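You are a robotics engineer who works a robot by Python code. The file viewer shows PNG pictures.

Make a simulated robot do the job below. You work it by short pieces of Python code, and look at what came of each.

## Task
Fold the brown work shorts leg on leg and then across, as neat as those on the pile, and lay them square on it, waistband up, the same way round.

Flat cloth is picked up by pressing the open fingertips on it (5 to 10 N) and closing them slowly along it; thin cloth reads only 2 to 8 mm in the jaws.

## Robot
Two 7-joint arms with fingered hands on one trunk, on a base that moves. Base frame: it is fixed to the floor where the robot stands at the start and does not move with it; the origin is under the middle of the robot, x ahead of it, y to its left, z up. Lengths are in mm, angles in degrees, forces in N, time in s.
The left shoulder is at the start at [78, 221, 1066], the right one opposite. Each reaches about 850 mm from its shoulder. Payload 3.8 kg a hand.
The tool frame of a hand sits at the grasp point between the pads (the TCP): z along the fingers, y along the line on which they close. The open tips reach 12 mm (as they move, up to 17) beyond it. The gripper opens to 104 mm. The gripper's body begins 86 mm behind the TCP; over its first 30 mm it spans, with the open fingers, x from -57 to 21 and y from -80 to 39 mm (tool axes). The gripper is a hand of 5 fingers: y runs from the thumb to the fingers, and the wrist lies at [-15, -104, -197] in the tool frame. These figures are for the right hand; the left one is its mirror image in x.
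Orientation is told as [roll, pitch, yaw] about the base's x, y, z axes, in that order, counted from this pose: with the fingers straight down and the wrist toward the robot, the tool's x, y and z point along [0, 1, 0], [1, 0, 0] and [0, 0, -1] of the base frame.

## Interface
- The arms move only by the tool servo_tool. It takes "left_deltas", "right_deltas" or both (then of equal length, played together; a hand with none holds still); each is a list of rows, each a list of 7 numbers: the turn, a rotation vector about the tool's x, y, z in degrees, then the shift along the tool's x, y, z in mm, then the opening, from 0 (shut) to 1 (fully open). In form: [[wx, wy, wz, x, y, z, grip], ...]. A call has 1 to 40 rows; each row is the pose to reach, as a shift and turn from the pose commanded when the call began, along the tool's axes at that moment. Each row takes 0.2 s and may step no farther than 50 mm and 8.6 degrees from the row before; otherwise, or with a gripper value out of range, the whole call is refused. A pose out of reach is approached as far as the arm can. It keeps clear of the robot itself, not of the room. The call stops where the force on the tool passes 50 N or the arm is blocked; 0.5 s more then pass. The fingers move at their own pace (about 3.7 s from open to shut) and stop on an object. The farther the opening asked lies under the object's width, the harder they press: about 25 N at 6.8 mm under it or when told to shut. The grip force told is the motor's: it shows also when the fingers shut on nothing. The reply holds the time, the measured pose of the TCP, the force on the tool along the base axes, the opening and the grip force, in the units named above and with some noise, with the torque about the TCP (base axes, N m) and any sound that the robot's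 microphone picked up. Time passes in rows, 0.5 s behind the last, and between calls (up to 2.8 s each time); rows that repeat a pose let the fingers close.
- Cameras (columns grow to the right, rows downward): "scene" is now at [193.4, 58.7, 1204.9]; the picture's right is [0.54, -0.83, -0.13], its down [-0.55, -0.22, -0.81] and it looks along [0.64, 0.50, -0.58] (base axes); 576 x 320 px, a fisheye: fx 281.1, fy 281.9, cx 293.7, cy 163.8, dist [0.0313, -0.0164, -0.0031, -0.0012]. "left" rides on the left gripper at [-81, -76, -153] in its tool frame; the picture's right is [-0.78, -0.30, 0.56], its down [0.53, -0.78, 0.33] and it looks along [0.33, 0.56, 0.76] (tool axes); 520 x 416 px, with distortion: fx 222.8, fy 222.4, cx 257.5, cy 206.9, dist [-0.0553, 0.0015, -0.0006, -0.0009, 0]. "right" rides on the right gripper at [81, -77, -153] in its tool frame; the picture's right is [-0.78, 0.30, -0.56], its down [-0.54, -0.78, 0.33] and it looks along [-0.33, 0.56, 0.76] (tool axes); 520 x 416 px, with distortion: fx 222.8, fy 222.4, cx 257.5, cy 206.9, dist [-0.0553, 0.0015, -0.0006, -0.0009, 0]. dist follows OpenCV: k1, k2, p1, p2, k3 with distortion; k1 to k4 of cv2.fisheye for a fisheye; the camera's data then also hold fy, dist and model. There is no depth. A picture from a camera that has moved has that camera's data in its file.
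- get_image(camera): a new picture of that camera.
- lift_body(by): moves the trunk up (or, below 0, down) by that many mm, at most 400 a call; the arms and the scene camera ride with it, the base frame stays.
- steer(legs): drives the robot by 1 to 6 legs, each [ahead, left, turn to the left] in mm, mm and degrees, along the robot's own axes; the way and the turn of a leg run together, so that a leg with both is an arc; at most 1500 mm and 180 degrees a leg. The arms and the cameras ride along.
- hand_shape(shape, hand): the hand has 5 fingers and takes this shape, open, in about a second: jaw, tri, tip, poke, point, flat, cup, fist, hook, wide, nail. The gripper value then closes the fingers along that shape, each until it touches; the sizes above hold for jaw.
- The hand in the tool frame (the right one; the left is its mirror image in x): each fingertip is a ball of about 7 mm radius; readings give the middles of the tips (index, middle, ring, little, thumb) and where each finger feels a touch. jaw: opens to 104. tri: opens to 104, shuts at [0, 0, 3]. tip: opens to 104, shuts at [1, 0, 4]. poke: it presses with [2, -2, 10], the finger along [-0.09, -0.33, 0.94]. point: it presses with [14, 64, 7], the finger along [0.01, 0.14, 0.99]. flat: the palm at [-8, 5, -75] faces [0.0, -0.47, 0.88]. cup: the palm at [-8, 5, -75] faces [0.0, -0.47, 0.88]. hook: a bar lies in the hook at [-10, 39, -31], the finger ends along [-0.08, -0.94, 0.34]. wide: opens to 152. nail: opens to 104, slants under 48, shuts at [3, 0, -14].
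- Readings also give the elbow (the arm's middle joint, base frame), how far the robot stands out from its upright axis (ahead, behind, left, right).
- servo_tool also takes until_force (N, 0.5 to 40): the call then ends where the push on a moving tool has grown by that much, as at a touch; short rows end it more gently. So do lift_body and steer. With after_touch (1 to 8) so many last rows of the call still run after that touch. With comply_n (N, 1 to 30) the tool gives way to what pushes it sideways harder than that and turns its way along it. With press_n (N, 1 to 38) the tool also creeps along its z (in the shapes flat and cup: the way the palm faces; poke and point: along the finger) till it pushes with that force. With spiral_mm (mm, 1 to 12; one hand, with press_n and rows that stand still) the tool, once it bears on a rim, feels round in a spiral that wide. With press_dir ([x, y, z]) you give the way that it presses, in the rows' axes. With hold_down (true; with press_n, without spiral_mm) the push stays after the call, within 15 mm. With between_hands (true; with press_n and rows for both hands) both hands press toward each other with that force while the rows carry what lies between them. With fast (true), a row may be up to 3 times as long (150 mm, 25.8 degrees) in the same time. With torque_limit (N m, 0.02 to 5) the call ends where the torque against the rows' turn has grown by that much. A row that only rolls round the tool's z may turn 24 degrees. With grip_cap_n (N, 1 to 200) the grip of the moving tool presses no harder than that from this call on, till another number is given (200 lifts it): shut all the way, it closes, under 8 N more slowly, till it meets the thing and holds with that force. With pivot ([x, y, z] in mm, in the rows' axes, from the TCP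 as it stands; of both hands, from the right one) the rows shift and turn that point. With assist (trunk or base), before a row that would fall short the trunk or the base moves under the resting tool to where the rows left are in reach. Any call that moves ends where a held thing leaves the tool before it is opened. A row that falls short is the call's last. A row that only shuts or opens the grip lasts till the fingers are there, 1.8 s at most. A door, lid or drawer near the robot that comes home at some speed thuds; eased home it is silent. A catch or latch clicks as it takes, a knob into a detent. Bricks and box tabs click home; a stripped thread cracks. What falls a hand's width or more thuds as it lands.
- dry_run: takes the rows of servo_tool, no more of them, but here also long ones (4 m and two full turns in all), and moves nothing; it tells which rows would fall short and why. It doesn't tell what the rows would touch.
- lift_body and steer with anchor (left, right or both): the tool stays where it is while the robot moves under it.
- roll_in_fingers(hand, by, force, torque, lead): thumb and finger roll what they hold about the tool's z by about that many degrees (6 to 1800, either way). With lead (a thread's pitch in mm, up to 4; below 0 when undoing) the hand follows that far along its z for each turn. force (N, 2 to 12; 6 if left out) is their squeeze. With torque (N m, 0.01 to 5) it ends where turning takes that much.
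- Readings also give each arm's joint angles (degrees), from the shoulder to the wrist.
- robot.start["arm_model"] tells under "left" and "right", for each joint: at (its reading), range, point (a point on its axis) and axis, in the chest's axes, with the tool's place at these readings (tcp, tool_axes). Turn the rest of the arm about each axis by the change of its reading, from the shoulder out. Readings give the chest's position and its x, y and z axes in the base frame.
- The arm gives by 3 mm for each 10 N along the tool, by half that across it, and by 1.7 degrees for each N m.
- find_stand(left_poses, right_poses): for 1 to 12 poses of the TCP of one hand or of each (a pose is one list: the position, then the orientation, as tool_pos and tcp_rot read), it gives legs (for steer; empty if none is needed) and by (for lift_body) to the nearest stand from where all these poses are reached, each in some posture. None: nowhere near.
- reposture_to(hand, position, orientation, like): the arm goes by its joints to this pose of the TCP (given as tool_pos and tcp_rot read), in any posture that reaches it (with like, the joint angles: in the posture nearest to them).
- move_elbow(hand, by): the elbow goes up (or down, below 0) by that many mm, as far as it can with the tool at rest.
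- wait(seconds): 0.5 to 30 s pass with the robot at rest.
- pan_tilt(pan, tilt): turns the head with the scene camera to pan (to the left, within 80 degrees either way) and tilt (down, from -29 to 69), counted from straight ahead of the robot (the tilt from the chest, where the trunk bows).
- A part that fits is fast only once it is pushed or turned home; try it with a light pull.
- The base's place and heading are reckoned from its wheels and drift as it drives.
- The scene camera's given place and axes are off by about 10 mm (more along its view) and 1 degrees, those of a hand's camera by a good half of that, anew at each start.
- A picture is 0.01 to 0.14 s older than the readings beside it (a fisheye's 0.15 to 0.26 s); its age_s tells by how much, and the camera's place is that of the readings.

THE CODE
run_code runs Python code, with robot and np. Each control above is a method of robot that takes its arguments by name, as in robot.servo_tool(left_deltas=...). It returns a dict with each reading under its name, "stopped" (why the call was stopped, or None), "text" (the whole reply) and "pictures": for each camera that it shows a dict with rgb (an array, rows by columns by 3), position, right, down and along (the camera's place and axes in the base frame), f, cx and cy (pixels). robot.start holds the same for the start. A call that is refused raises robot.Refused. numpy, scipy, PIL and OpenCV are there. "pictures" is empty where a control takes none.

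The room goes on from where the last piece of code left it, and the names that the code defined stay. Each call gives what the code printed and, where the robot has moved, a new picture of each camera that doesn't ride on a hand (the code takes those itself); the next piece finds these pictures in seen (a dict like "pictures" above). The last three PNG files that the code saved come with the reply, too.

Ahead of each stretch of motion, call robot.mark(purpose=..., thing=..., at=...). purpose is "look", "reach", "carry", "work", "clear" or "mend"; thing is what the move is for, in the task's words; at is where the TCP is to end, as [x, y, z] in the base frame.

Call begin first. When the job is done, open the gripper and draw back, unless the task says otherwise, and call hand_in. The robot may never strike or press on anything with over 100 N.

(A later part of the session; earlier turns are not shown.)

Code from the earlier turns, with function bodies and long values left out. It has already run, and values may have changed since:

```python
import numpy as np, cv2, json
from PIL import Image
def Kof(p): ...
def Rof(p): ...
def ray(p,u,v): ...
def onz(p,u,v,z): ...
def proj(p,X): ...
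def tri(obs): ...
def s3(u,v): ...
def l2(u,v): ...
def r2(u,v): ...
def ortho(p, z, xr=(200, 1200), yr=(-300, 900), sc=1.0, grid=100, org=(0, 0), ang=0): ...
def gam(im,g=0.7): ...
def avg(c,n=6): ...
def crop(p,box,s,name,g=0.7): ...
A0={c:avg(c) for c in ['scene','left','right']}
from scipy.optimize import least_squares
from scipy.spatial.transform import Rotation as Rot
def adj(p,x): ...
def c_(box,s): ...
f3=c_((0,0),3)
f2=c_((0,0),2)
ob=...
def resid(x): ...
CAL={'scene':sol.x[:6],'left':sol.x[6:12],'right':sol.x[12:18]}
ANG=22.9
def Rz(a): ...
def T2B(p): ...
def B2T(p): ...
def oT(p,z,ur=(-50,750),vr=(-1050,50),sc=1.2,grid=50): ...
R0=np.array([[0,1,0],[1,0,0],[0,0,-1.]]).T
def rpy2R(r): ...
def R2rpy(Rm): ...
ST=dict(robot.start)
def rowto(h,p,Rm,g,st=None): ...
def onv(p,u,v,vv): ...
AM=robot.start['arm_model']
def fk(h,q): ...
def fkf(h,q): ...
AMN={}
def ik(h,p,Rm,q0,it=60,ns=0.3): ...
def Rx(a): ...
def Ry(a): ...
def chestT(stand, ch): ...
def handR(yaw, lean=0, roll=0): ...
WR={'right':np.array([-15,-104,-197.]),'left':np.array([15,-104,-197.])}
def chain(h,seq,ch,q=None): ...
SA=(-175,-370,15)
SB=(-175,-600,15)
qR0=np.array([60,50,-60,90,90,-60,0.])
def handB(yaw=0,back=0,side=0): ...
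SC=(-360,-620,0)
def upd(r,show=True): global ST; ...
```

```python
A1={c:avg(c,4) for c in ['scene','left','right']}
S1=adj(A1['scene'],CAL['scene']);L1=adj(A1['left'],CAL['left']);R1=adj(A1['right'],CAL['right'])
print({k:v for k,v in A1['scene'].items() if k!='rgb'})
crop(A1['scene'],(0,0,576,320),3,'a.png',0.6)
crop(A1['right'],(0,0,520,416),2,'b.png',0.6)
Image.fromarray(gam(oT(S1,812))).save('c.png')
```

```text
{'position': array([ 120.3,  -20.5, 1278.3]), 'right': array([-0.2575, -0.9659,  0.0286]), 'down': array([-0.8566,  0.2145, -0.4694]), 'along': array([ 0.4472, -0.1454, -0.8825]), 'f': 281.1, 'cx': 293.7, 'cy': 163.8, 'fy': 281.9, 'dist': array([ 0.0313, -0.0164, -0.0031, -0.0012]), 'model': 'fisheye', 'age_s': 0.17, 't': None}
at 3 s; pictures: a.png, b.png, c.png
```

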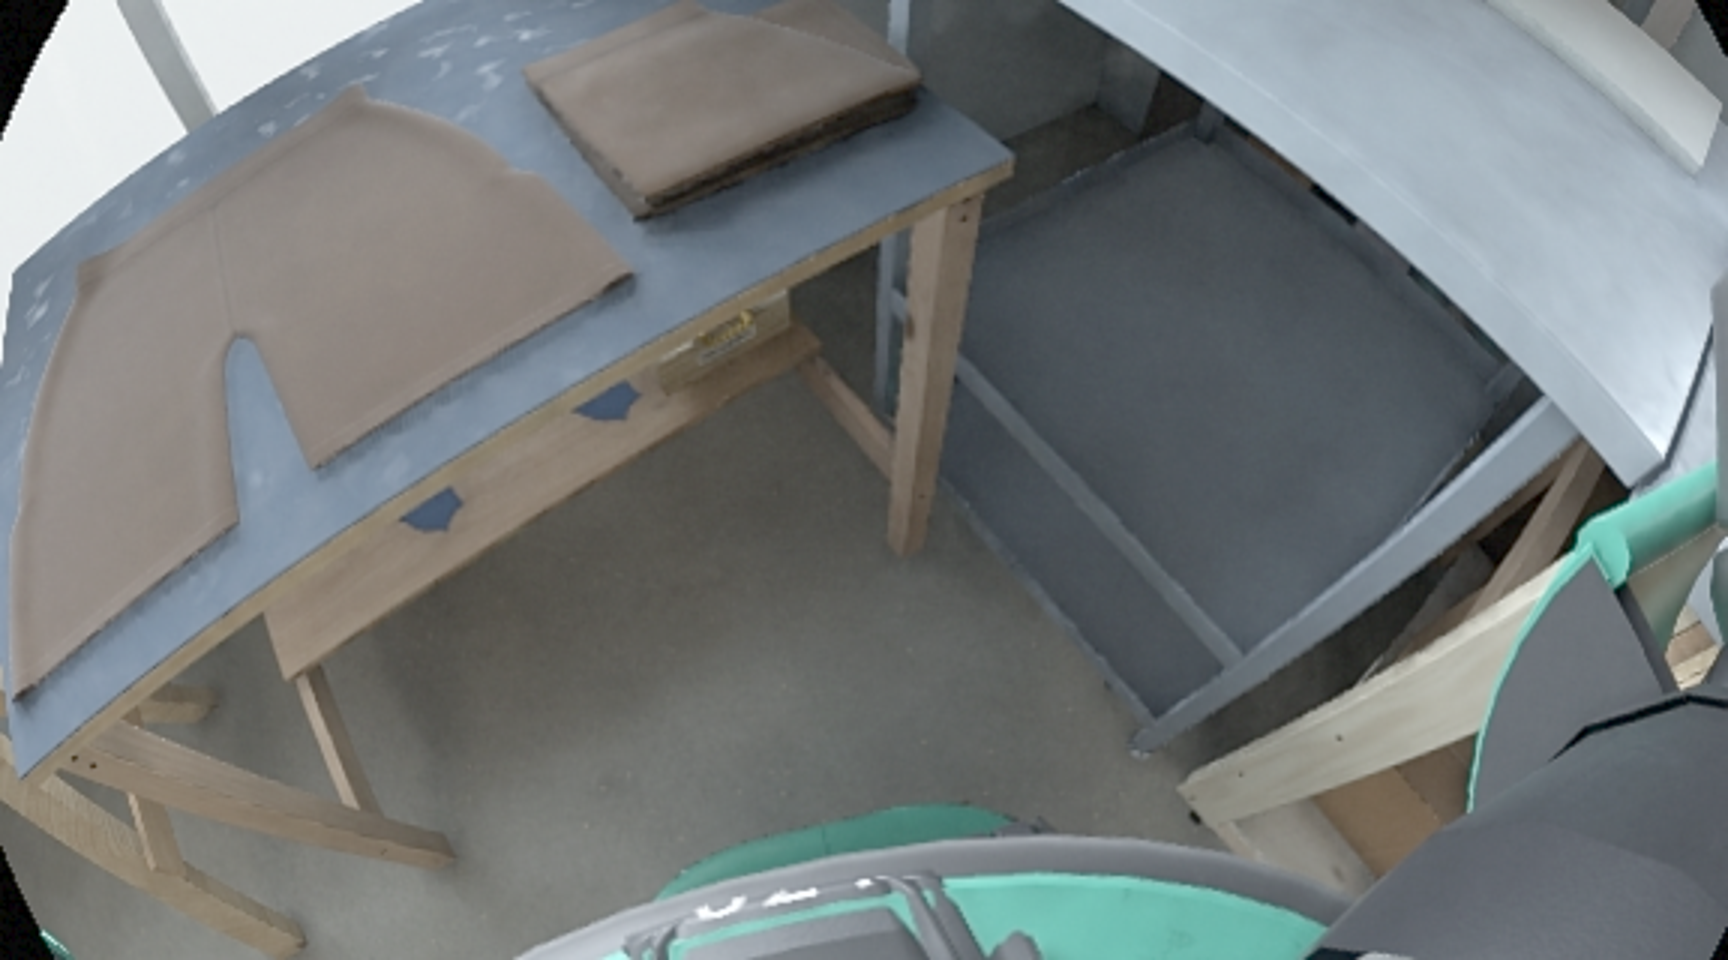

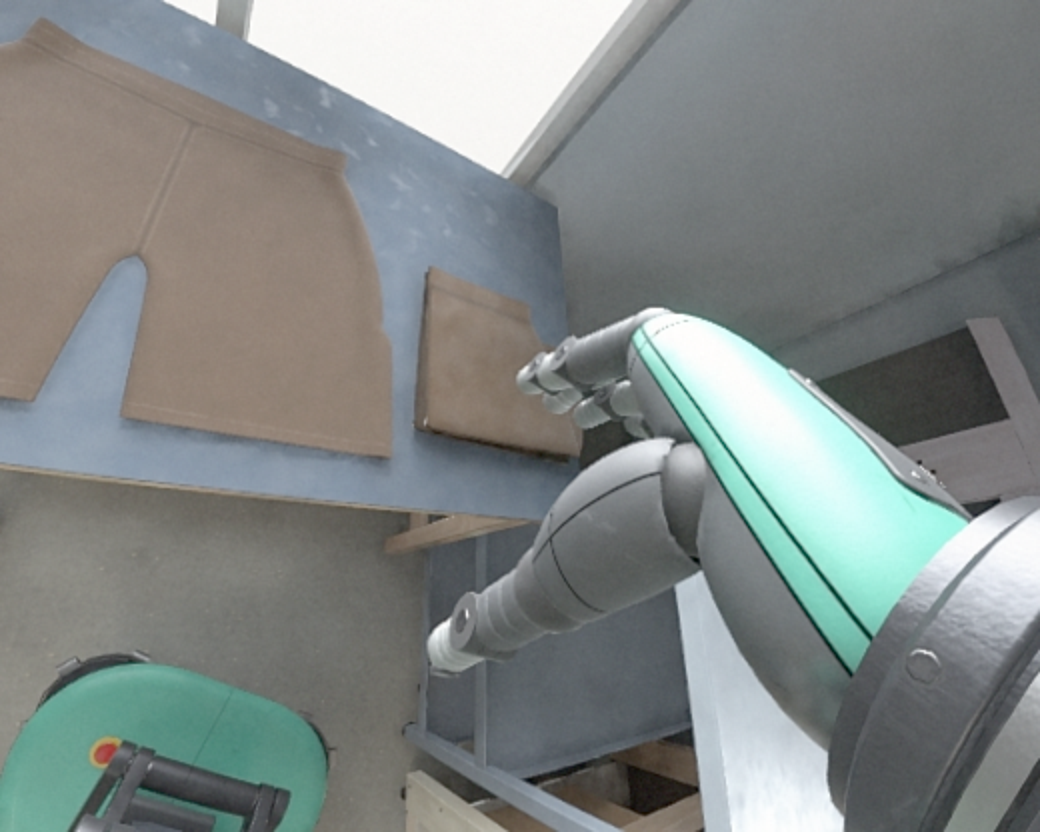

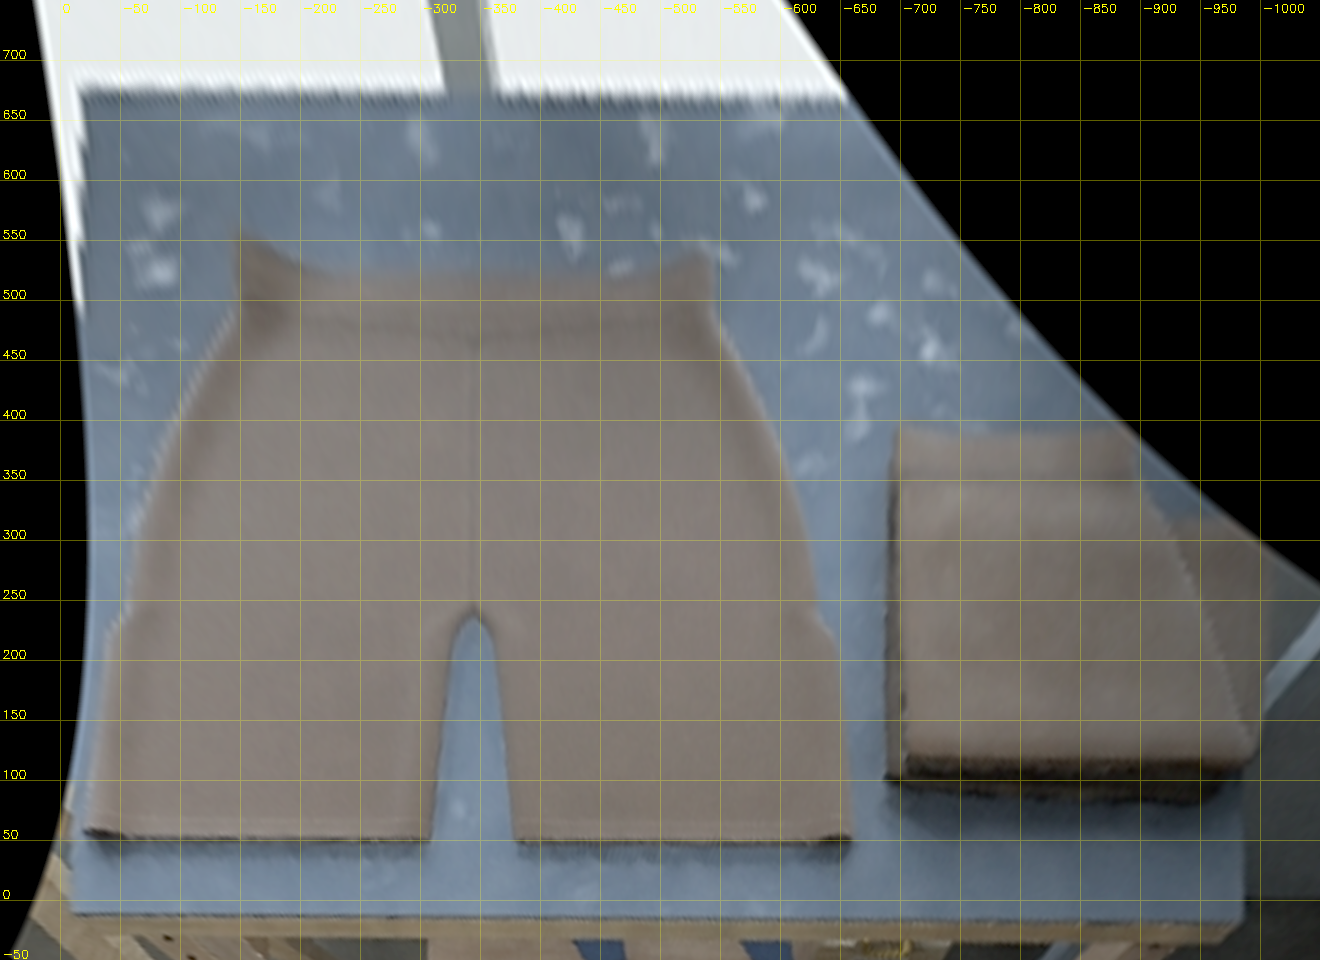

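```python
for uv in [(515,958),(650,905),(800,867),(960,845),(1100,838),(1250,860),(1365,905)]:
    print(uv,onz(S1,*f3(*uv),803).round(),onz(S1,*f3(*uv),1100).round())
for uv in [(660,890),(800,825),(950,803),(1055,830)]: print('base',onz(S1,*f3(*uv),230).round())
for uv in [(905,555),(455,858),(303,945),(1140,752),(1195,820)]: print('foot',B2T(onz(S1,*f3(*uv),0)).round())
for uv in [(285,678),(820,345)]: print('shelf',B2T(onz(S1,*f3(*uv),200)).round())
print('bench',[B2T(onz(S1,*f3(*uv),980)).round() for uv in [(1100,0),(1400,210),(1660,455),(1490,0),(1700,170)]])
def virt(stand):
    # maps table-frame pose to the present base frame as though the robot stood at stand
    bx,by,bh=ST['robot x, y, heading']
    Rm=Rz(bh)@Rz(-stand[2])
    return (lambda p:Rm@(np.array(p,float)-np.r_[stand[:2],0])+np.array([bx,by,0])),(lambda M:Rm@M)
SA=(-165,-375,15);SB=(-165,-600,15);SC=(-340,-620,0)
ch=(-2,1181,6.3)
q=chain('right',[('above',SA,(500,-180,900),handR(80,25)),('pick',SA,(508,-165,815),handR(80,25)),('lift',SA,(508,-235,900),handR(80,25,10)),('end',SB,(508,-515,830),handR(85,25,25))],ch,qR0)
q=chain('left',[('above',SA,(90,-50,900),handR(-90,0)),('pick',SA,(90,-50,815),handR(-90,0)),('lift',SA,(90,-215,1010),handR(-90,0,15)),('end',SB,(90,-635,830),handR(-90,0,40))],ch,ST['left_joint angles'])
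rows=[]
for st,p,M in [(SA,(90,-50,900),handR(-90,0)),(SA,(90,-50,815),handR(-90,0)),(SA,(90,-110,910),handR(-90,0,8)),(SA,(90,-215,1010),handR(-90,0,15)),(SB,(90,-550,930),handR(-90,0,30)),(SB,(90,-635,830),handR(-90,0,40))]:
    fp,fR=virt(st); rows.append(rowto('left',fp(p),fR(M),0.5))
print(robot.dry_run(left_deltas=rows)['text'])
```

```text
(515, 958) [127. 177. 803.] [ 124.   56. 1100.]
(650, 905) [146.  94. 803.] [ 131.   25. 1100.]
(800, 867) [150.   8. 803.] [ 133.   -7. 1100.]
(960, 845) [140. -79. 803.] [ 129.  -39. 1100.]
(1100, 838) [ 121. -155.  803.] [ 122.  -67. 1100.]
(1250, 860) [  79. -238.  803.] [ 106.  -98. 1100.]
(1365, 905) [  23. -303.  803.] [  86. -122. 1100.]
base [190. 210. 230.]
base [233.  26. 230.]
base [ 215. -157.  230.]
base [ 147. -273.  230.]
foot [   3. -937.    0.]
foot [  3. -58.   0.]
foot [ 17. 280.   0.]
foot [ -485. -1024.     0.]
foot [ -626. -1021.     0.]
shelf [319.   1. 200.]
shelf [ 308. -989.  200.]
bench [array([  -54., -1004.,   980.]), array([ -309., -1012.,   980.]), array([ -532., -1030.,   980.]), array([ -192., -1497.,   980.]), array([ -476., -1534.,   980.])]
right above    e   0.0  0.0 q [ 76   9 -68  53  60 -48 -32] elb [ 202 -524 1087] wr [ 413 -271 1085]
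right pick     e   0.0  0.0 q [ 73  -3 -68  29  65 -37 -47] elb [ 178 -466 1072] wr [ 421 -256 1000]
right lift     e   0.0  0.0 q [ 67  22 -59  66  64 -44 -38] elb [ 194 -595 1053] wr [ 421 -356 1066]
right end      e   0.0  0.0 q [ 46  21 -34  63  86 -40 -79] elb [ 142 -841  979] wr [ 429 -682  956]
left  above    e   0.0  0.0 q [ 20  76 -22 119 110 -79 -75] elb [-215  131 1106] wr [ 105   54 1097]
left  pick     e   0.0  0.0 q [ 19  71 -32 113 103 -72 -82] elb [-211  123 1077] wr [ 105   54 1012]
left  lift     e   0.0  0.0 q [ 91  55 -74 135 105 -80 -25] elb [ -60  113 1166] wr [ 105 -165 1228]
left  end      e   0.0  0.0 q [  83   -5 -103  101   75  -85    4] elb [  97 -357 1103] wr [ 105 -682 1048]
every row is in reach
left fingertips at the last pose, as now bent (base frame): [[226.0, -140.0, 790.0], [242.0, -145.0, 789.0], [258.0, -152.0, 791.0], [269.0, -166.0, 808.0], [254.0, -56.0, 866.0]]
at 3 s; pictures: scene
```

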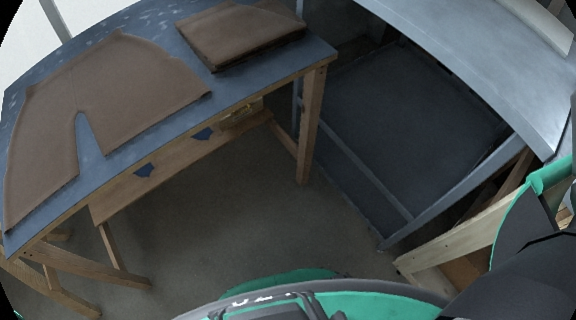

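```python
def standT():
    bx,by,bh=ST['robot x, y, heading']; p=B2T([bx,by,0]); return np.array([p[0],p[1],bh-ANG])
def legto(st):
    c=standT(); d=(Rz(-c[2])@np.r_[np.array(st[:2])-c[:2],0])[:2]; th=np.radians(st[2]-c[2])
    if abs(th)>1e-3:
        V=np.array([[np.sin(th),-(1-np.cos(th))],[1-np.cos(th),np.sin(th)]])/th; d=np.linalg.solve(V,d)
    return [float(d[0]),float(d[1]),float(np.degrees(th))]
leg=legto(SA);print(leg)
r=upd(robot.steer(legs=[leg]))
print(standT())
```

```text
[330.3507917883695, 129.29458643719005, 38.0]
time: 6.7
left_tool_pos: [313.5, 820.3, 1232.0]
left_tcp_rot: [-0.3, 0.5, 38.3]
left_contact_force: [-0.1, 0.0, -0.1]
left_ft_torque: [0.0, -0.02, -0.02]
left_finger_gap: 103.7
left_gripper_force: 0.1
left_shape: jaw
left_fingertips: [[-6.1, 57.7, 2.8], [10.5, 58.1, 3.7], [28.1, 60.2, 0.3], [43.2, 57.4, -18.7], [-0.9, -59.2, 2.0]]
left_joint angles: [15.3, 93.5, 33.2, 103.3, 94.4, -94.9, 15.7]
left_elbow: [-2.1, 666.1, 1214.1]
right_tool_pos: [552.5, 542.2, 1221.5]
right_tcp_rot: [0.0, 0.2, 38.6]
right_contact_force: [0.0, -0.1, -0.2]
right_ft_torque: [0.03, 0.0, 0.0]
right_finger_gap: 103.7
right_gripper_force: 0.1
right_shape: jaw
right_fingertips: [[5.6, 58.4, 2.4], [-10.7, 58.9, 4.7], [-27.8, 58.6, 0.1], [-43.5, 57.2, -19.1], [0.0, -59.5, 2.0]]
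right_joint angles: [127.3, 13.2, -79.6, 95.7, -94.7, 99.3, -98.9]
right_elbow: [652.1, 199.3, 1331.0]
trunk travel left (down, up): [-253.0, 204.0]
robot x, y, heading: [262.0, 225.8, 38.0]
stands out: [500.0, 330.0, 570.0, 350.0]
chest position: [265.9, 226.4, 1181.1]
chest axes: [[0.7833, 0.6121, -0.109], [-0.6157, 0.788, 0.0003], [0.0861, 0.0669, 0.994]]
head pan, tilt: [-15.0, 55.9]
[-171.73699213 -370.58014725   15.1       ]
at 7 s; pictures: scene
```

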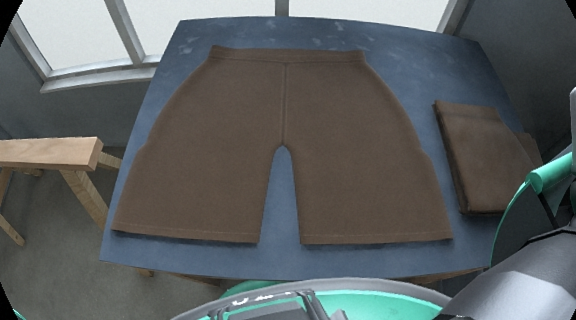

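```python
A2={c:avg(c,4) for c in ['scene','left','right']}
S2=adj(A2['scene'],CAL['scene']);L2=adj(A2['left'],CAL['left']);R2=adj(A2['right'],CAL['right'])
crop(A2['scene'],(0,0,576,320),3,'a.png',0.6)
crop(A2['left'],(0,0,520,416),3,'b.png',0.6)
crop(A2['right'],(0,0,520,416),3,'c.png',0.6)
```

```text
at 7 s; pictures: a.png, b.png, c.png
```

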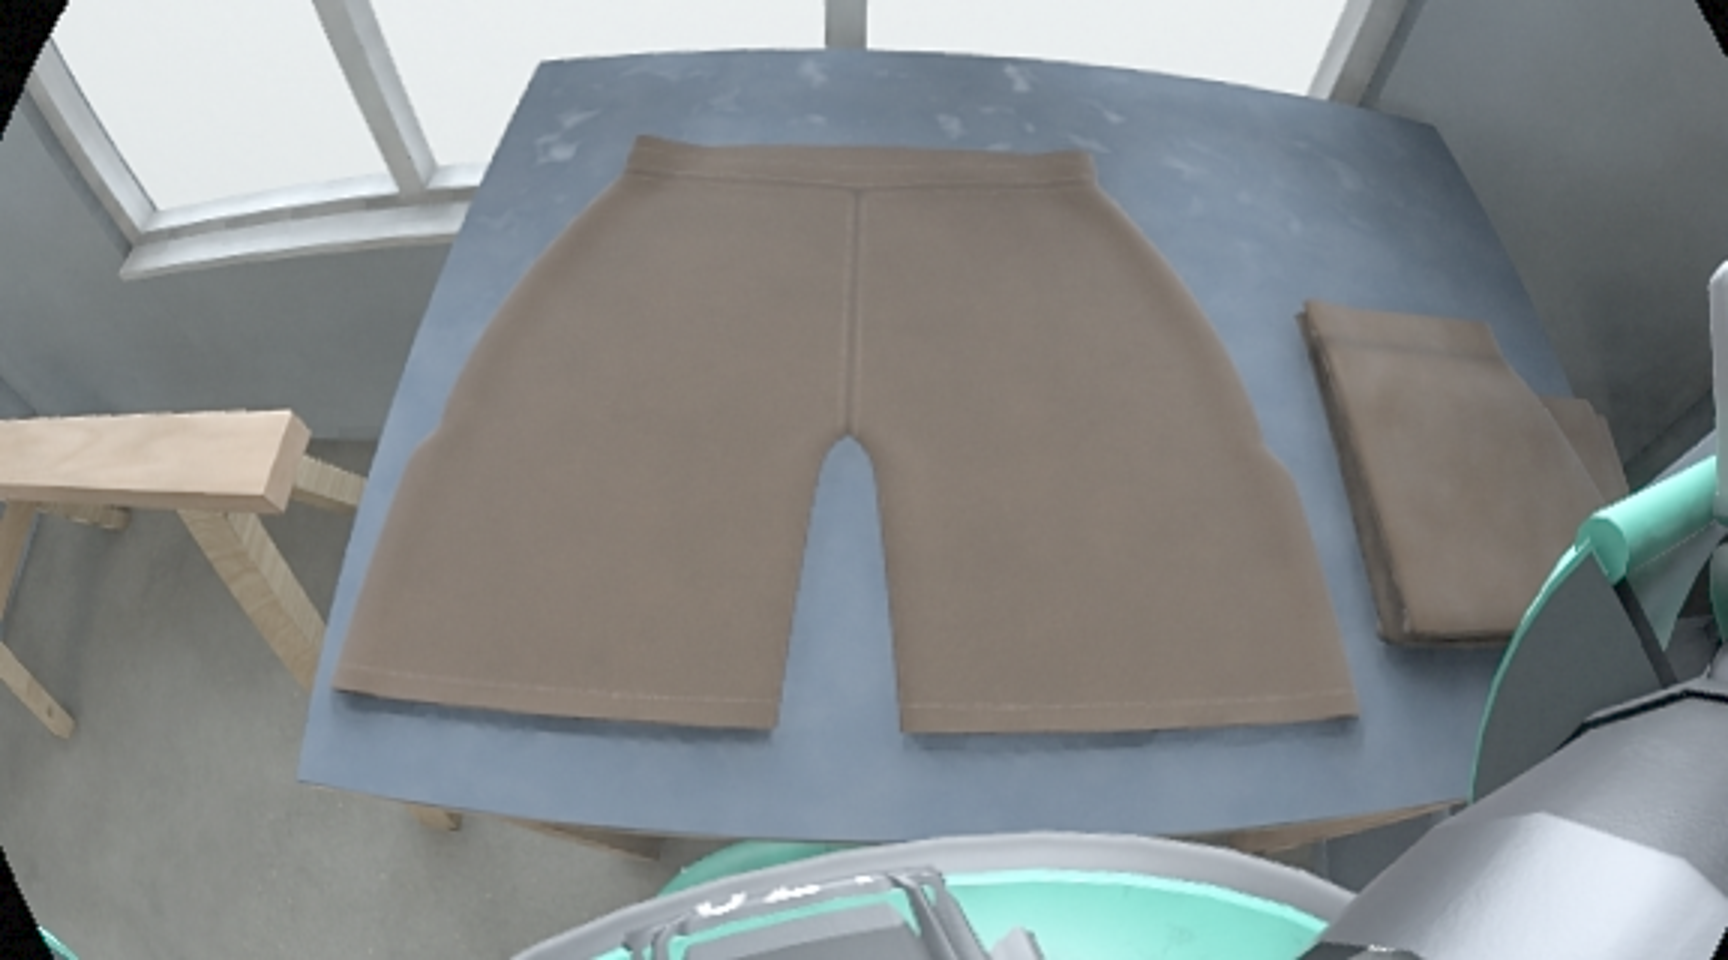

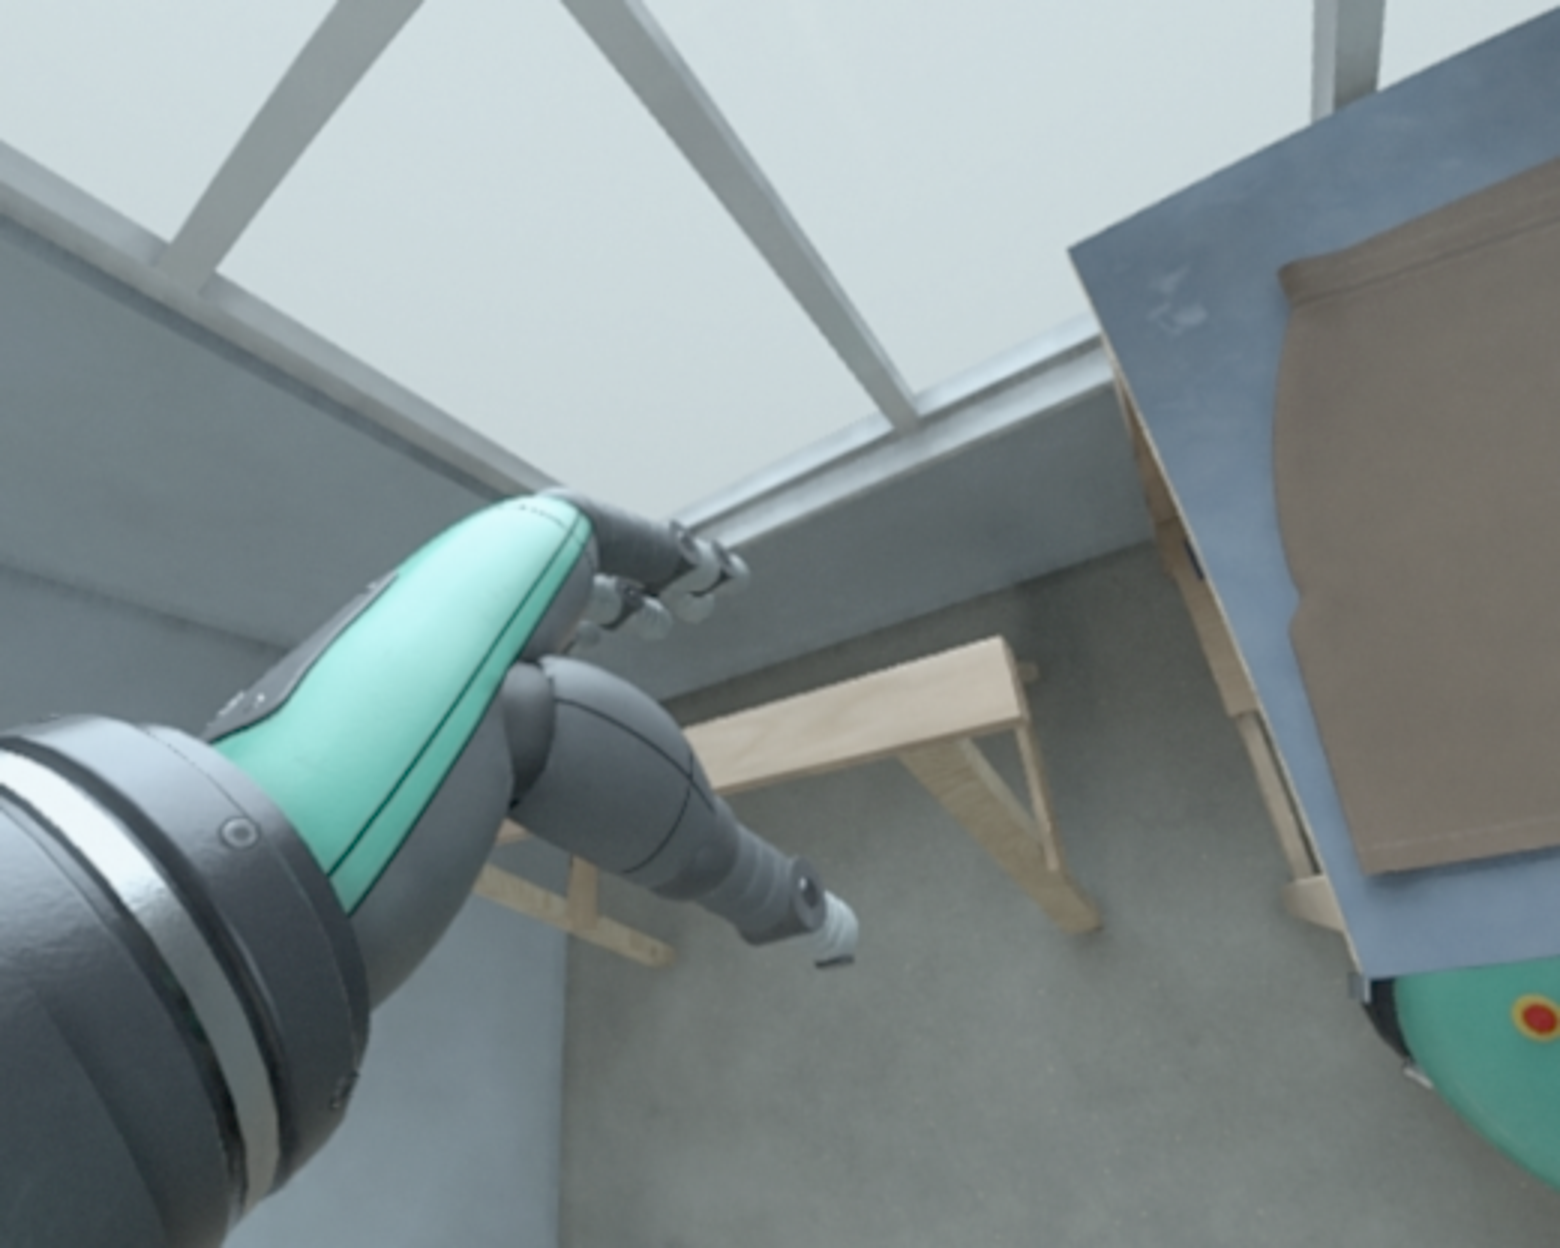

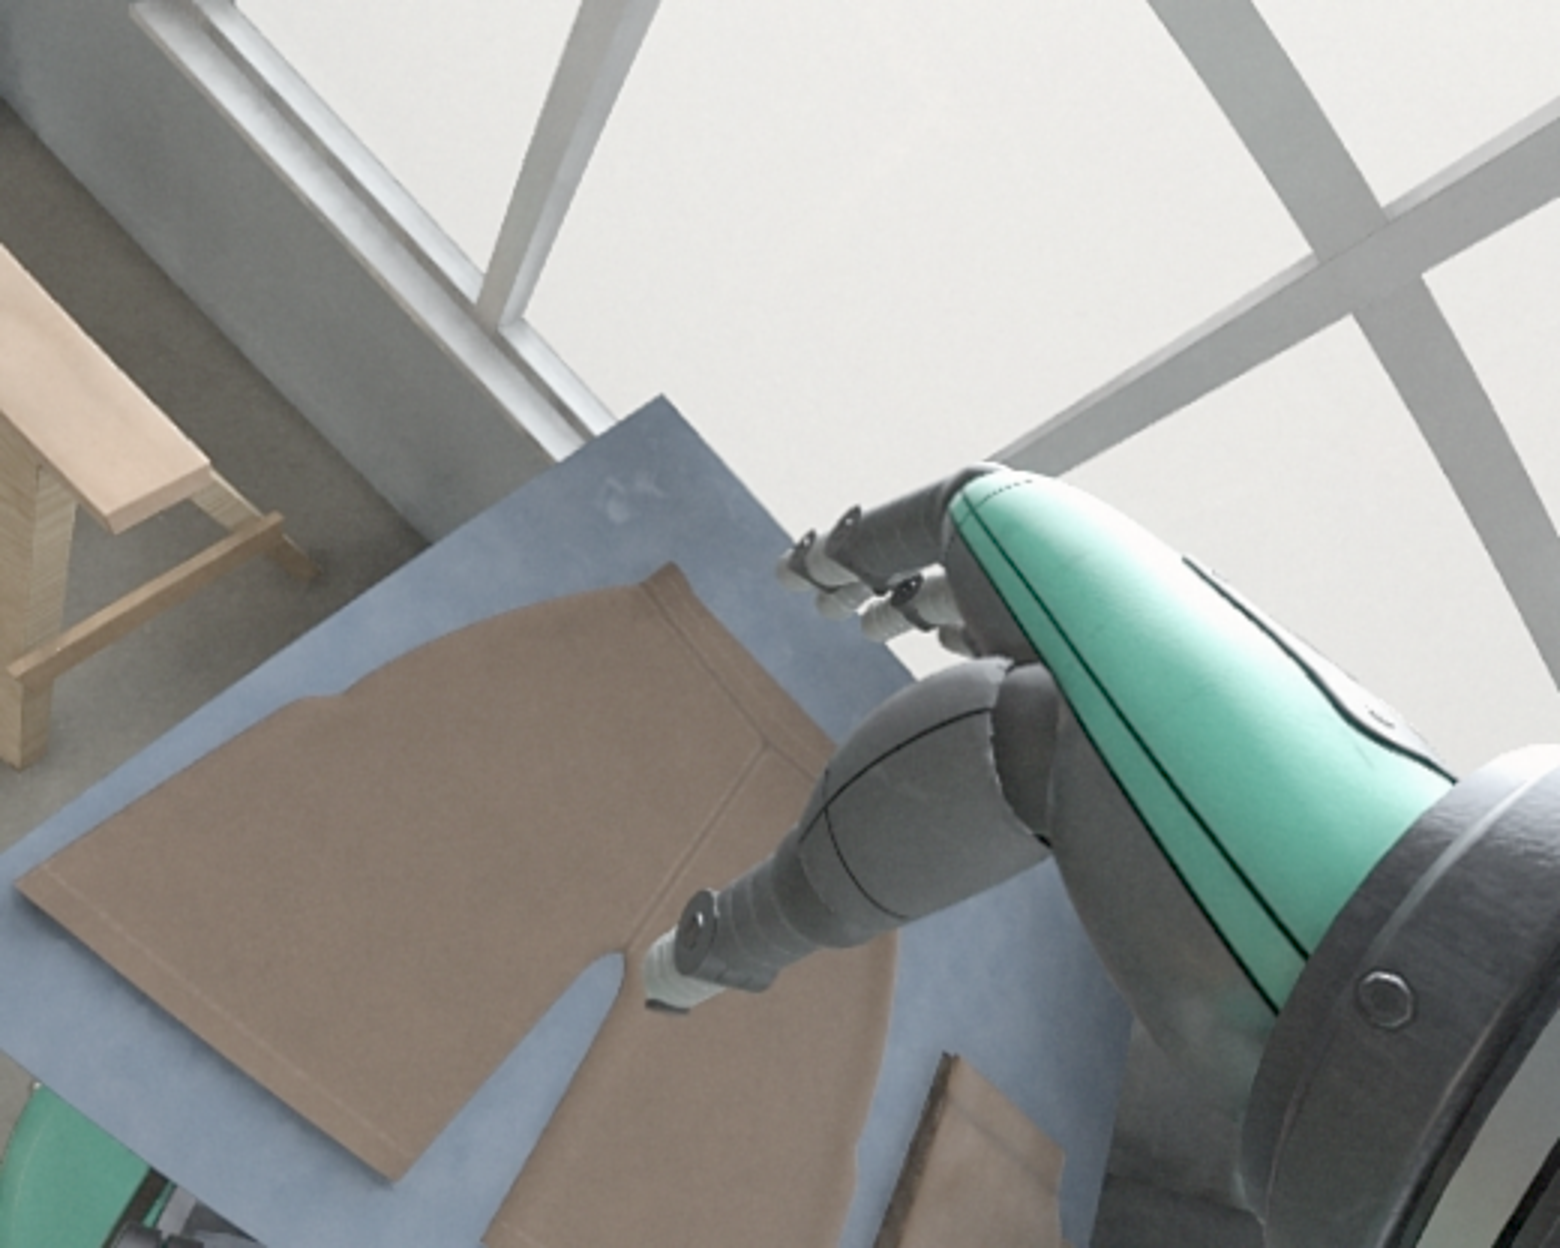

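```python
V={'s0':('scene',A0['scene'],0),'l0':('left',A0['left'],0),'r0':('right',A0['right'],0),'s1':('scene',A1['scene'],0),'r1':('right',A1['right'],0),
   's2':('scene',A2['scene'],1),'l2':('left',A2['left'],1),'r2':('right',A2['right'],1)}
OB={n:{c+'0':uv for c,uv in o.items()} for n,o in ob.items()}
OB['waistR']['s0']=f3(1108,319)
del OB['seamtop']
def add(view,f,d):
    for n,uv in d.items(): OB.setdefault(n,{})[view]=f(*uv)
add('s0',f3,{'tableFL':(701,294),'waistL':(765,325)})
add('s1',f3,{'hemRout':(635,274),'hemRin':(315,469),'hemLin':(238,521),'hemLout':(14,697),'crotch':(238,334),'waistR':(358,84),'waistL':(79,265),'tableNL':(22,778),'tableNR':(1013,155),'tableFL':(14,270),'pileFL':(524,69),'pileNR':(921,74),'pileNL':(645,197),'pileNLlow':(636,217)})
add('r1',f2,{'hemRout':(391,458),'hemRin':(121,417),'hemLin':(35,400),'crotch':(137,255),'waistR':(348,153),'waistL':(40,17),'tableFR':(557,207),'pileFL':(430,266),'pileFR':(528,303),'pileNLlow':(415,428)})
add('s2',f3,{'hemRout':(1359,716),'hemRin':(902,732),'hemLin':(776,728),'hemLout':(333,688),'crotch':(849,435),'waistR':(1091,152),'waistL':(637,135),'tableNL':(298,779),'tableFL':(540,62),'tableFR':(1435,125),'pileFL':(1307,300),'pileFR':(1488,323),'pileNLlow':(1379,635),'pileNL':(1408,630),'saw1':(291,410),'saw2':(265,491)})
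add('l2',f3,{'hemLout':(1367,875),'waistL':(1278,268),'tableNL':(1367,978),'tableFL':(1068,249),'saw1':(1002,636),'saw2':(1020,715)})
add('r2',f3,{'hemLout':(15,886),'hemLin':(397,1182),'hemRin':(483,1240),'crotch':(622,952),'waistL':(674,562),'tableFL':(662,394),'pileFL':(955,1054),'pileFR':(1064,1155),'saw1':(210,463),'saw2':(108,517)})
def move(p,d):
    q=dict(p);M=Rz(d[2]); q['position']=M@np.array(p['position'])+np.r_[d[:2],0]
    for k in('right','down','along'): q[k]=M@np.array(p[k])
    return q
NM=[n for n in OB if len(OB[n])>1 or n.startswith('table')]
ci={'scene':0,'left':1,'right':2}
def views(x):
    out={}
    for i,(k,(c,p,g)) in enumerate(V.items()):
        q=adj(p,x[6*ci[c]:6*ci[c]+6]); q['position']=q['position']+x[21+3*i:24+3*i]
        out[k]=move(q,x[18:21]) if g==0 else q
    return out
n0=21+3*len(V)
def resid(x):
    vs=views(x);X=x[n0:].reshape(-1,3);r=[]
    for j,n in enumerate(NM):
        for k,uv in OB[n].items(): r+=list((proj(vs[k],X[j])[0]-uv)/0.5)
    r+=list(x[:6]/np.array([6,6,10,.7,.7,.7]))+list(x[6:12]/np.array([4,4,6,.45,.45,.45]))+list(x[12:18]/np.array([4,4,6,.45,.45,.45]))
    r+=list(x[18:21]/np.array([8,8,.8]))+list(x[21:n0]/2.)
    zs=[X[NM.index(n)][2] for n in NM if n.startswith('table')]; r+=list((np.array(zs)-np.mean(zs))/0.3)
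    return np.array(r)
Xi=[tri([(V[k][1],*uv) for k,uv in OB[n].items()])[0] if len(OB[n])>1 else onz(V['s1'][1],*OB[n]['s1'],803) for n in NM]
sol=least_squares(resid,np.r_[np.zeros(n0),np.ravel(Xi)],loss='soft_l1')
print(sol.x[:18].reshape(3,6).round(2),sol.x[18:21].round(2),sol.x[21:n0].reshape(-1,3).round(1),np.abs(sol.fun).max(),np.sqrt(np.mean(sol.fun**2)))
CAL={c:sol.x[6*i:6*i+6] for c,i in ci.items()}
XB=dict(zip(NM,sol.x[n0:].reshape(-1,3)))
d=XB['tableFL']-XB['tableNL'];d2=XB['tableFR']-XB['tableFL']
ANG=float((np.degrees(np.arctan2(d[1],d[0]))+np.degrees(np.arctan2(d2[0],-d2[1])))/2);ORG=XB['tableNL'][:2].copy()
print(ANG,ORG)
XT={n:B2T(XB[n]) for n in NM}
for n in NM: print(n,XT[n].round(1))
def cam(c,n=3): return adj(avg(c,n),CAL[c])
S2=adj(A2['scene'],CAL['scene'])
Image.fromarray(gam(oT(S2,812))).save('a.png')
print(standT())
```

```text
[[ -6.55   1.88  -2.83  -0.05   0.12   0.34]
 [  0.78   1.31 -13.21   0.12   0.16  -0.12]
 [  2.06  -0.5   12.37   0.46  -0.52  -0.25]] [-4.16 -2.88  0.14] [[ 0.1 -0.3 -0. ]
 [-0.3  0.1 -0. ]
 [ 0.3 -0.3 -0.3]
 [-0.1  0.5  1. ]
 [-0.2 -0.2  0.5]
 [-0.1  0.3 -1.1]
 [-0.1 -0.5  0.3]
 [ 0.4  0.3 -0.4]] 3.3180504979579837 0.7559945046122255
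22.74686632447348 [267.111669   624.40199646]
hemRout [  58.3 -654.1  820.8]
hemRin [  59.4 -372.3  816.2]
hemLin [  59.6 -301.7  816.4]
hemLout [ 60.  -19.7 820.9]
crotch [ 250.6 -336.4  815.6]
waistR [ 551.4 -534.6  817.9]
tableNL [  0.    0.  812.4]
tableFR [ 703.8 -986.8  812.4]
pileFL [ 374.1 -684.8  837.1]
pileFR [ 370.  -869.4  843.7]
pileNL [ 106.8 -690.9  841.5]
pileNLlow [ 108.5 -680.3  824.4]
pileNR [ 107.3 -967.5  839.3]
notch [ 250.1 -623.7  820. ]
tableFL [ 7.032e+02 -4.000e-01  8.124e+02]
waistL [ 545.  -143.9  827.3]
tableNR [  -1.2 -984.4  812.4]
saw1 [335.3 191.4 715.5]
saw2 [250.4 193.  709.6]
[-158.83775071 -365.62309786   15.25313368]
at 7 s; pictures: a.png
```

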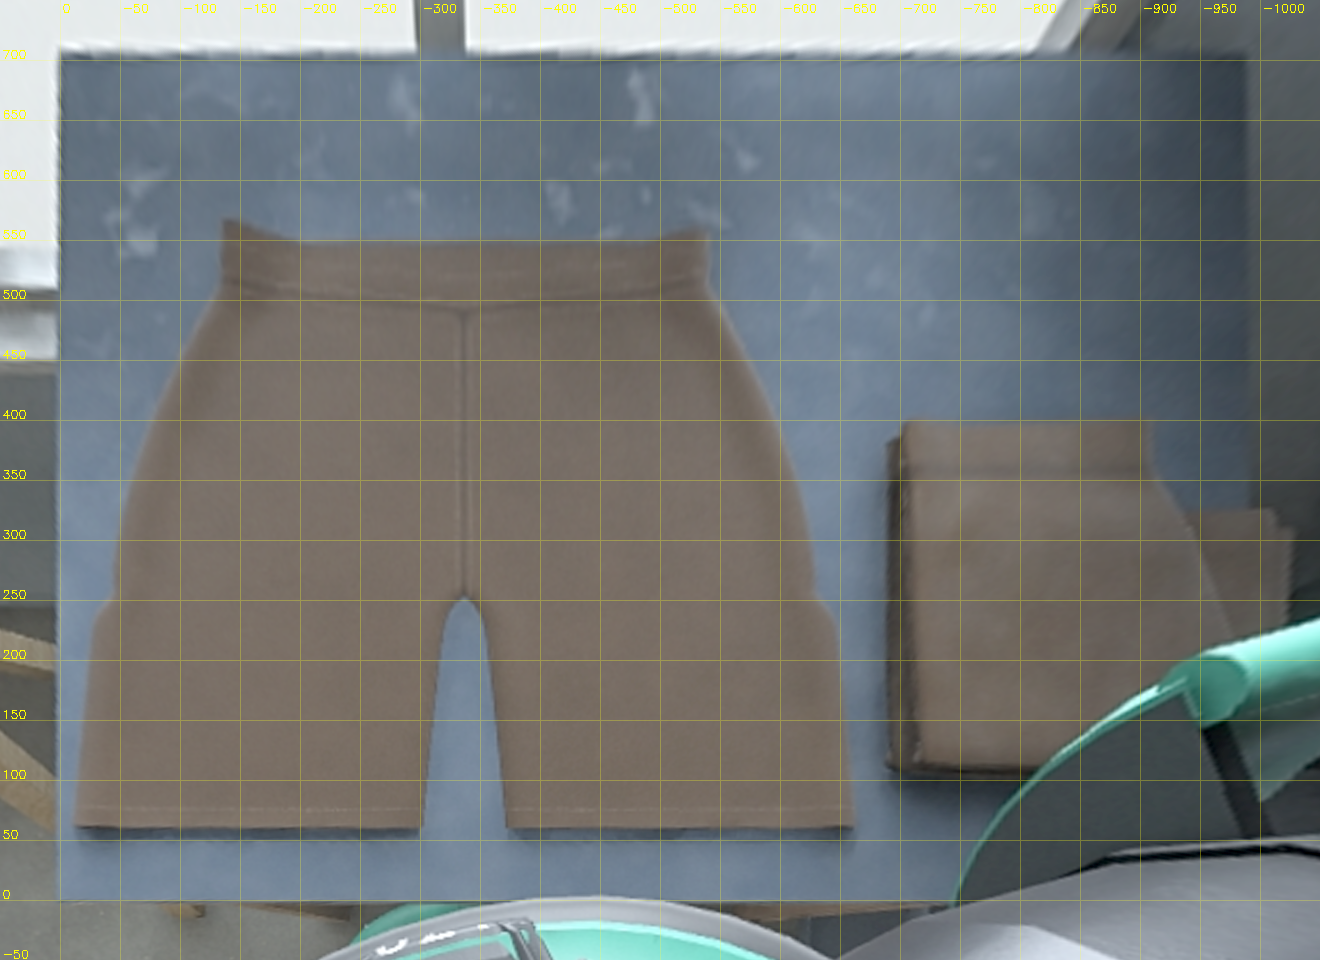

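```python
def chestNow():
    C=np.array(ST['chest axes']).T; U,_,Vt=np.linalg.svd(C); return np.array(ST['chest position']),U@Vt
def RT2B(M): return Rz(ANG)@M
def poseT(h): return B2T(ST[h+'_tool_pos']),Rz(-ANG)@rpy2R(ST[h+'_tcp_rot'])
def ikT(h,p,M,q0):
    c,C=chestNow(); return ik(h,C.T@(T2B(p)-c),C.T@RT2B(M),q0)
def fkT(h,q):
    c,C=chestNow(); p,M,pts,_=fkf(h,q); return B2T(C@p+c),Rz(-ANG)@C@M,np.array([B2T(C@x+c) for x in pts])
MR=handR(80,25); ML=handR(-90,0)
pR=np.array([500,-185,930.])
qg,e,er,_=ikT('right',pR,MR,[76,9,-68,53,60,-48,-32]);print(qg.round(),e,er)
q0=np.array(ST['right_joint angles'])
for s in np.linspace(0,1,11):
    p,M,pts=fkT('right',q0+s*(qg-q0)); print(round(s,1),p.round(),M[:,2].round(2),pts[3].round(),pts[5].round())
print(poseT('left')[0],fkT('left',ST['left_joint angles'])[2][[3,5]].round())
print(ikT('right',[518,-165,820],MR,qg)[:3])
```

```text
[ 76.  14. -67.  63.  58. -53. -28.] 2.2941194687276276e-13 0.0
0.0 [ 231. -187. 1222.] [-0. -0. -1.] [ 189. -542. 1332.] [ 135. -229. 1419.]
0.1 [ 179. -130. 1207.] [-0.4   0.24 -0.88] [ 201. -539. 1310.] [ 169. -227. 1409.]
0.2 [ 136.  -82. 1236.] [-0.71  0.45 -0.54] [ 212. -537. 1287.] [ 204. -226. 1394.]
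0.3 [ 131.  -46. 1295.] [-0.8   0.6  -0.05] [ 220. -536. 1263.] [ 238. -226. 1374.]
0.4 [ 176.  -26. 1358.] [-0.6   0.68  0.43] [ 226. -535. 1239.] [ 271. -228. 1350.]
0.5 [ 267.  -23. 1392.] [-0.16  0.67  0.73] [ 230. -534. 1214.] [ 302. -231. 1321.]
0.6 [ 380.  -37. 1376.] [0.37 0.57 0.73] [ 232. -535. 1189.] [ 331. -236. 1287.]
0.7 [ 484.  -66. 1301.] [0.8  0.42 0.43] [ 232. -535. 1164.] [ 358. -243. 1250.]
0.8 [ 547. -104. 1183.] [ 0.97  0.24 -0.06] [ 230. -537. 1139.] [ 381. -252. 1208.]
0.9 [ 551. -146. 1048.] [ 0.82  0.06 -0.56] [ 226. -539. 1114.] [ 399. -263. 1163.]
1.0 [ 500. -185.  930.] [ 0.42 -0.07 -0.91] [ 220. -541. 1090.] [ 413. -276. 1115.]
[ 118.52636952  162.72493593 1232.        ] [[-233.  142. 1215.]
 [  15.  150. 1431.]]
(array([ 71.38375792,   1.44112095, -67.66418993,  37.05859558,
        61.19182228, -38.77295499, -41.9541867 ]), np.float64(1.1457157353758233e-13), np.float64(0.0))
at 7 s; pictures: none, as the robot has not moved
```

```python
from scipy.spatial.transform import Slerp
from scipy.interpolate import PchipInterpolator
def G(mm): return float(np.clip(mm/104.,0,1))
def path(h,wps,n,ease=True,g0=None,knots=None):
    """wps: list of (pT,RT,grip). returns n poses through them from the present pose"""
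    p0,M0=poseT(h); g0=G(ST[h+'_finger_gap']) if g0 is None else g0
    P_=np.array([p0]+[np.array(w[0],float) for w in wps]); Ms=Rot.from_matrix(np.array([M0]+[w[1] for w in wps])); Gs=np.array([g0]+[w[2] for w in wps])
    if knots is None:
        d=np.maximum(np.linalg.norm(np.diff(P_,axis=0),axis=1),np.array([np.degrees((Ms[i].inv()*Ms[i+1]).magnitude())*5 for i in range(len(wps))]))+1e-3
        k=np.r_[0,np.cumsum(d)]/d.sum()
    else: k=np.r_[0,knots]
    t=np.arange(1,n+1)/n
    s=(0.5*t+0.5*(0.5-0.5*np.cos(np.pi*t))) if ease else t
    s=np.clip(s,0,k[-1])
    Pp=PchipInterpolator(k,P_)(s); MM=Slerp(k,Ms)(s).as_matrix(); GG=np.interp(s,k,Gs)
    return [(Pp[i],MM[i],float(np.clip(GG[i],0,1))) for i in range(n)]
def torows(h,poses):
    rows=[[float(x) for x in rowto(h,T2B(p),RT2B(M),g)] for p,M,g in poses]
    return rows
def steps(rows):
    a=np.vstack([np.zeros(7),rows]); Rr=Rot.from_rotvec(a[:,:3],degrees=True)
    return round(np.linalg.norm(np.diff(a[:,3:6],axis=0),axis=1).max(),1),round(np.degrees((Rr[:-1].inv()*Rr[1:]).magnitude()).max(),1)
def brief(r=None):
    if r is not None: print('stopped:',r.get('stopped'),'t',r.get('time'))
    for h in('left','right'):
        p,M=poseT(h)
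        print(h,'T',p.round(1),'z',M[:,2].round(2),'y',M[:,1].round(2),'F',(Rz(-ANG)@np.array(ST[h+'_contact_force'])).round(1),'gap',ST[h+'_finger_gap'],'gf',ST[h+'_gripper_force'],'q',np.round(ST[h+'_joint angles']).astype(int),'elb',B2T(ST[h+'_elbow']).round())
    if r is not None:
        known=('time','tool_pos','tcp_rot','contact_force','ft_torque','finger_gap','gripper_force','_shape','joint angles','elbow','trunk travel','robot x','stands out','chest ','head pan')
        for l in r['text'].split('\n'):
            if not any(k in l.split(':')[0] for k in known): print('  ',l)
def tipsT(h):
    p,M=poseT(h); return np.array([p+M@np.array(t) for t in ST[h+'_fingertips']])
def go(dry=False,left=None,right=None,**kw):
    a={}
    if left is not None: a['left_deltas']=torows('left',left)
    if right is not None: a['right_deltas']=torows('right',right)
    if dry:
        print({k:steps(v) for k,v in a.items()}); print(robot.dry_run(**a)['text']); return
    r=upd(robot.servo_tool(**a,**kw),False); brief(r); return r
pl=path('left',[([95,-20,980],handR(-75,0),G(62)),([86,-42,865],ML,G(50))],17)
go(True,left=pl)
```

```text
{'left_deltas': (np.float64(32.6), np.float64(8.6))}
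every row is in reach
left fingertips at the last pose, as now bent (base frame): [[380.0, 564.0, 862.0], [396.0, 569.0, 861.0], [412.0, 575.0, 865.0], [425.0, 584.0, 884.0], [340.0, 674.0, 863.0]]
at 7 s; pictures: scene
```

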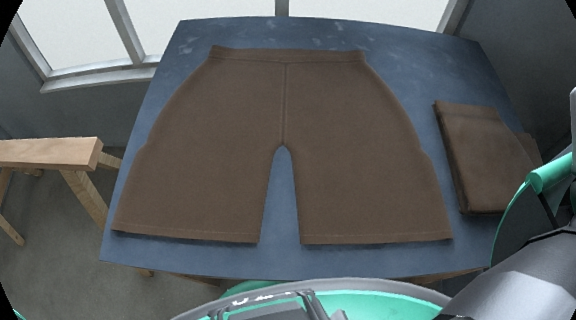

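```python
robot.mark(purpose='reach',thing='left hem corner of the shorts',at=[round(x) for x in T2B([86,-42,822])])
pl=path('left',[([95,-20,980],handR(-75,0),G(62)),([86,-42,865],ML,G(50))],19)
go(left=pl)
robot.mark(purpose='reach',thing='left waistband corner of the shorts',at=[round(x) for x in T2B([518,-163,822])])
r=upd(robot.reposture_to(hand='right',position=[float(x) for x in T2B(pR)],orientation=[float(x) for x in R2rpy(RT2B(MR))],like=[float(x) for x in qg]),False);brief(r)
L3=cam('left');R3=cam('right')
crop(L3,(0,0,520,416),3,'a.png',0.6);crop(R3,(0,0,520,416),3,'b.png',0.6)
```

```text
stopped: None t 10.9
left T [ 86.9 -41.8 864.1] z [-0. -0. -1.] y [ 0. -1.  0.] F [0.1 0.1 0.1] gap 50.2 gf 0.0 q [  2  57  -1 120  94 -93 -75] elb [-222.   97. 1013.]
right T [ 231.8 -185.7 1221.2] z [-0. -0. -1.] y [ 0.96  0.27 -0.  ] F [-0.3 -0.1 -0.1] gap 103.7 gf 0.1 q [127  13 -80  96 -95  99 -99] elb [ 191. -541. 1331.]
   left_fingertips: [[-5.7, 32.0, 4.4], [11.3, 32.3, 4.8], [27.0, 32.9, 0.2], [41.9, 35.3, -11.8], [-0.2, -32.5, 2.9]]
   right_fingertips: [[5.6, 58.4, 2.4], [-10.7, 58.9, 4.7], [-27.8, 58.6, 0.1], [-43.5, 57.2, -19.1], [0.0, -59.5, 2.0]]
   left joints allow a turn about the tool's z of: [140.0, -70.0]
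stopped: None t 14.8
left T [ 87.  -41.8 864.5] z [-0. -0. -1.] y [ 0. -1. -0.] F [ 0.1  0.1 -0.2] gap 50.2 gf 0.0 q [  2  57  -1 120  94 -93 -75] elb [-222.   97. 1014.]
right T [ 499.4 -185.1  929.8] z [ 0.42 -0.07 -0.91] y [0.18 0.98 0.  ] F [0.2 0.5 0. ] gap 103.8 gf 0.0 q [ 76  15 -67  64  58 -54 -27] elb [ 221. -543. 1089.]
   left_fingertips: [[-5.7, 32.0, 4.4], [11.3, 32.3, 4.8], [27.0, 32.9, 0.2], [41.9, 35.3, -11.8], [-0.2, -32.5, 2.9]]
   right_fingertips: [[5.6, 58.4, 2.4], [-10.7, 58.9, 4.7], [-27.8, 58.6, 0.1], [-43.5, 57.2, -19.1], [0.0, -59.5, 2.0]]
at 15 s; pictures: scene, a.png, b.png
```

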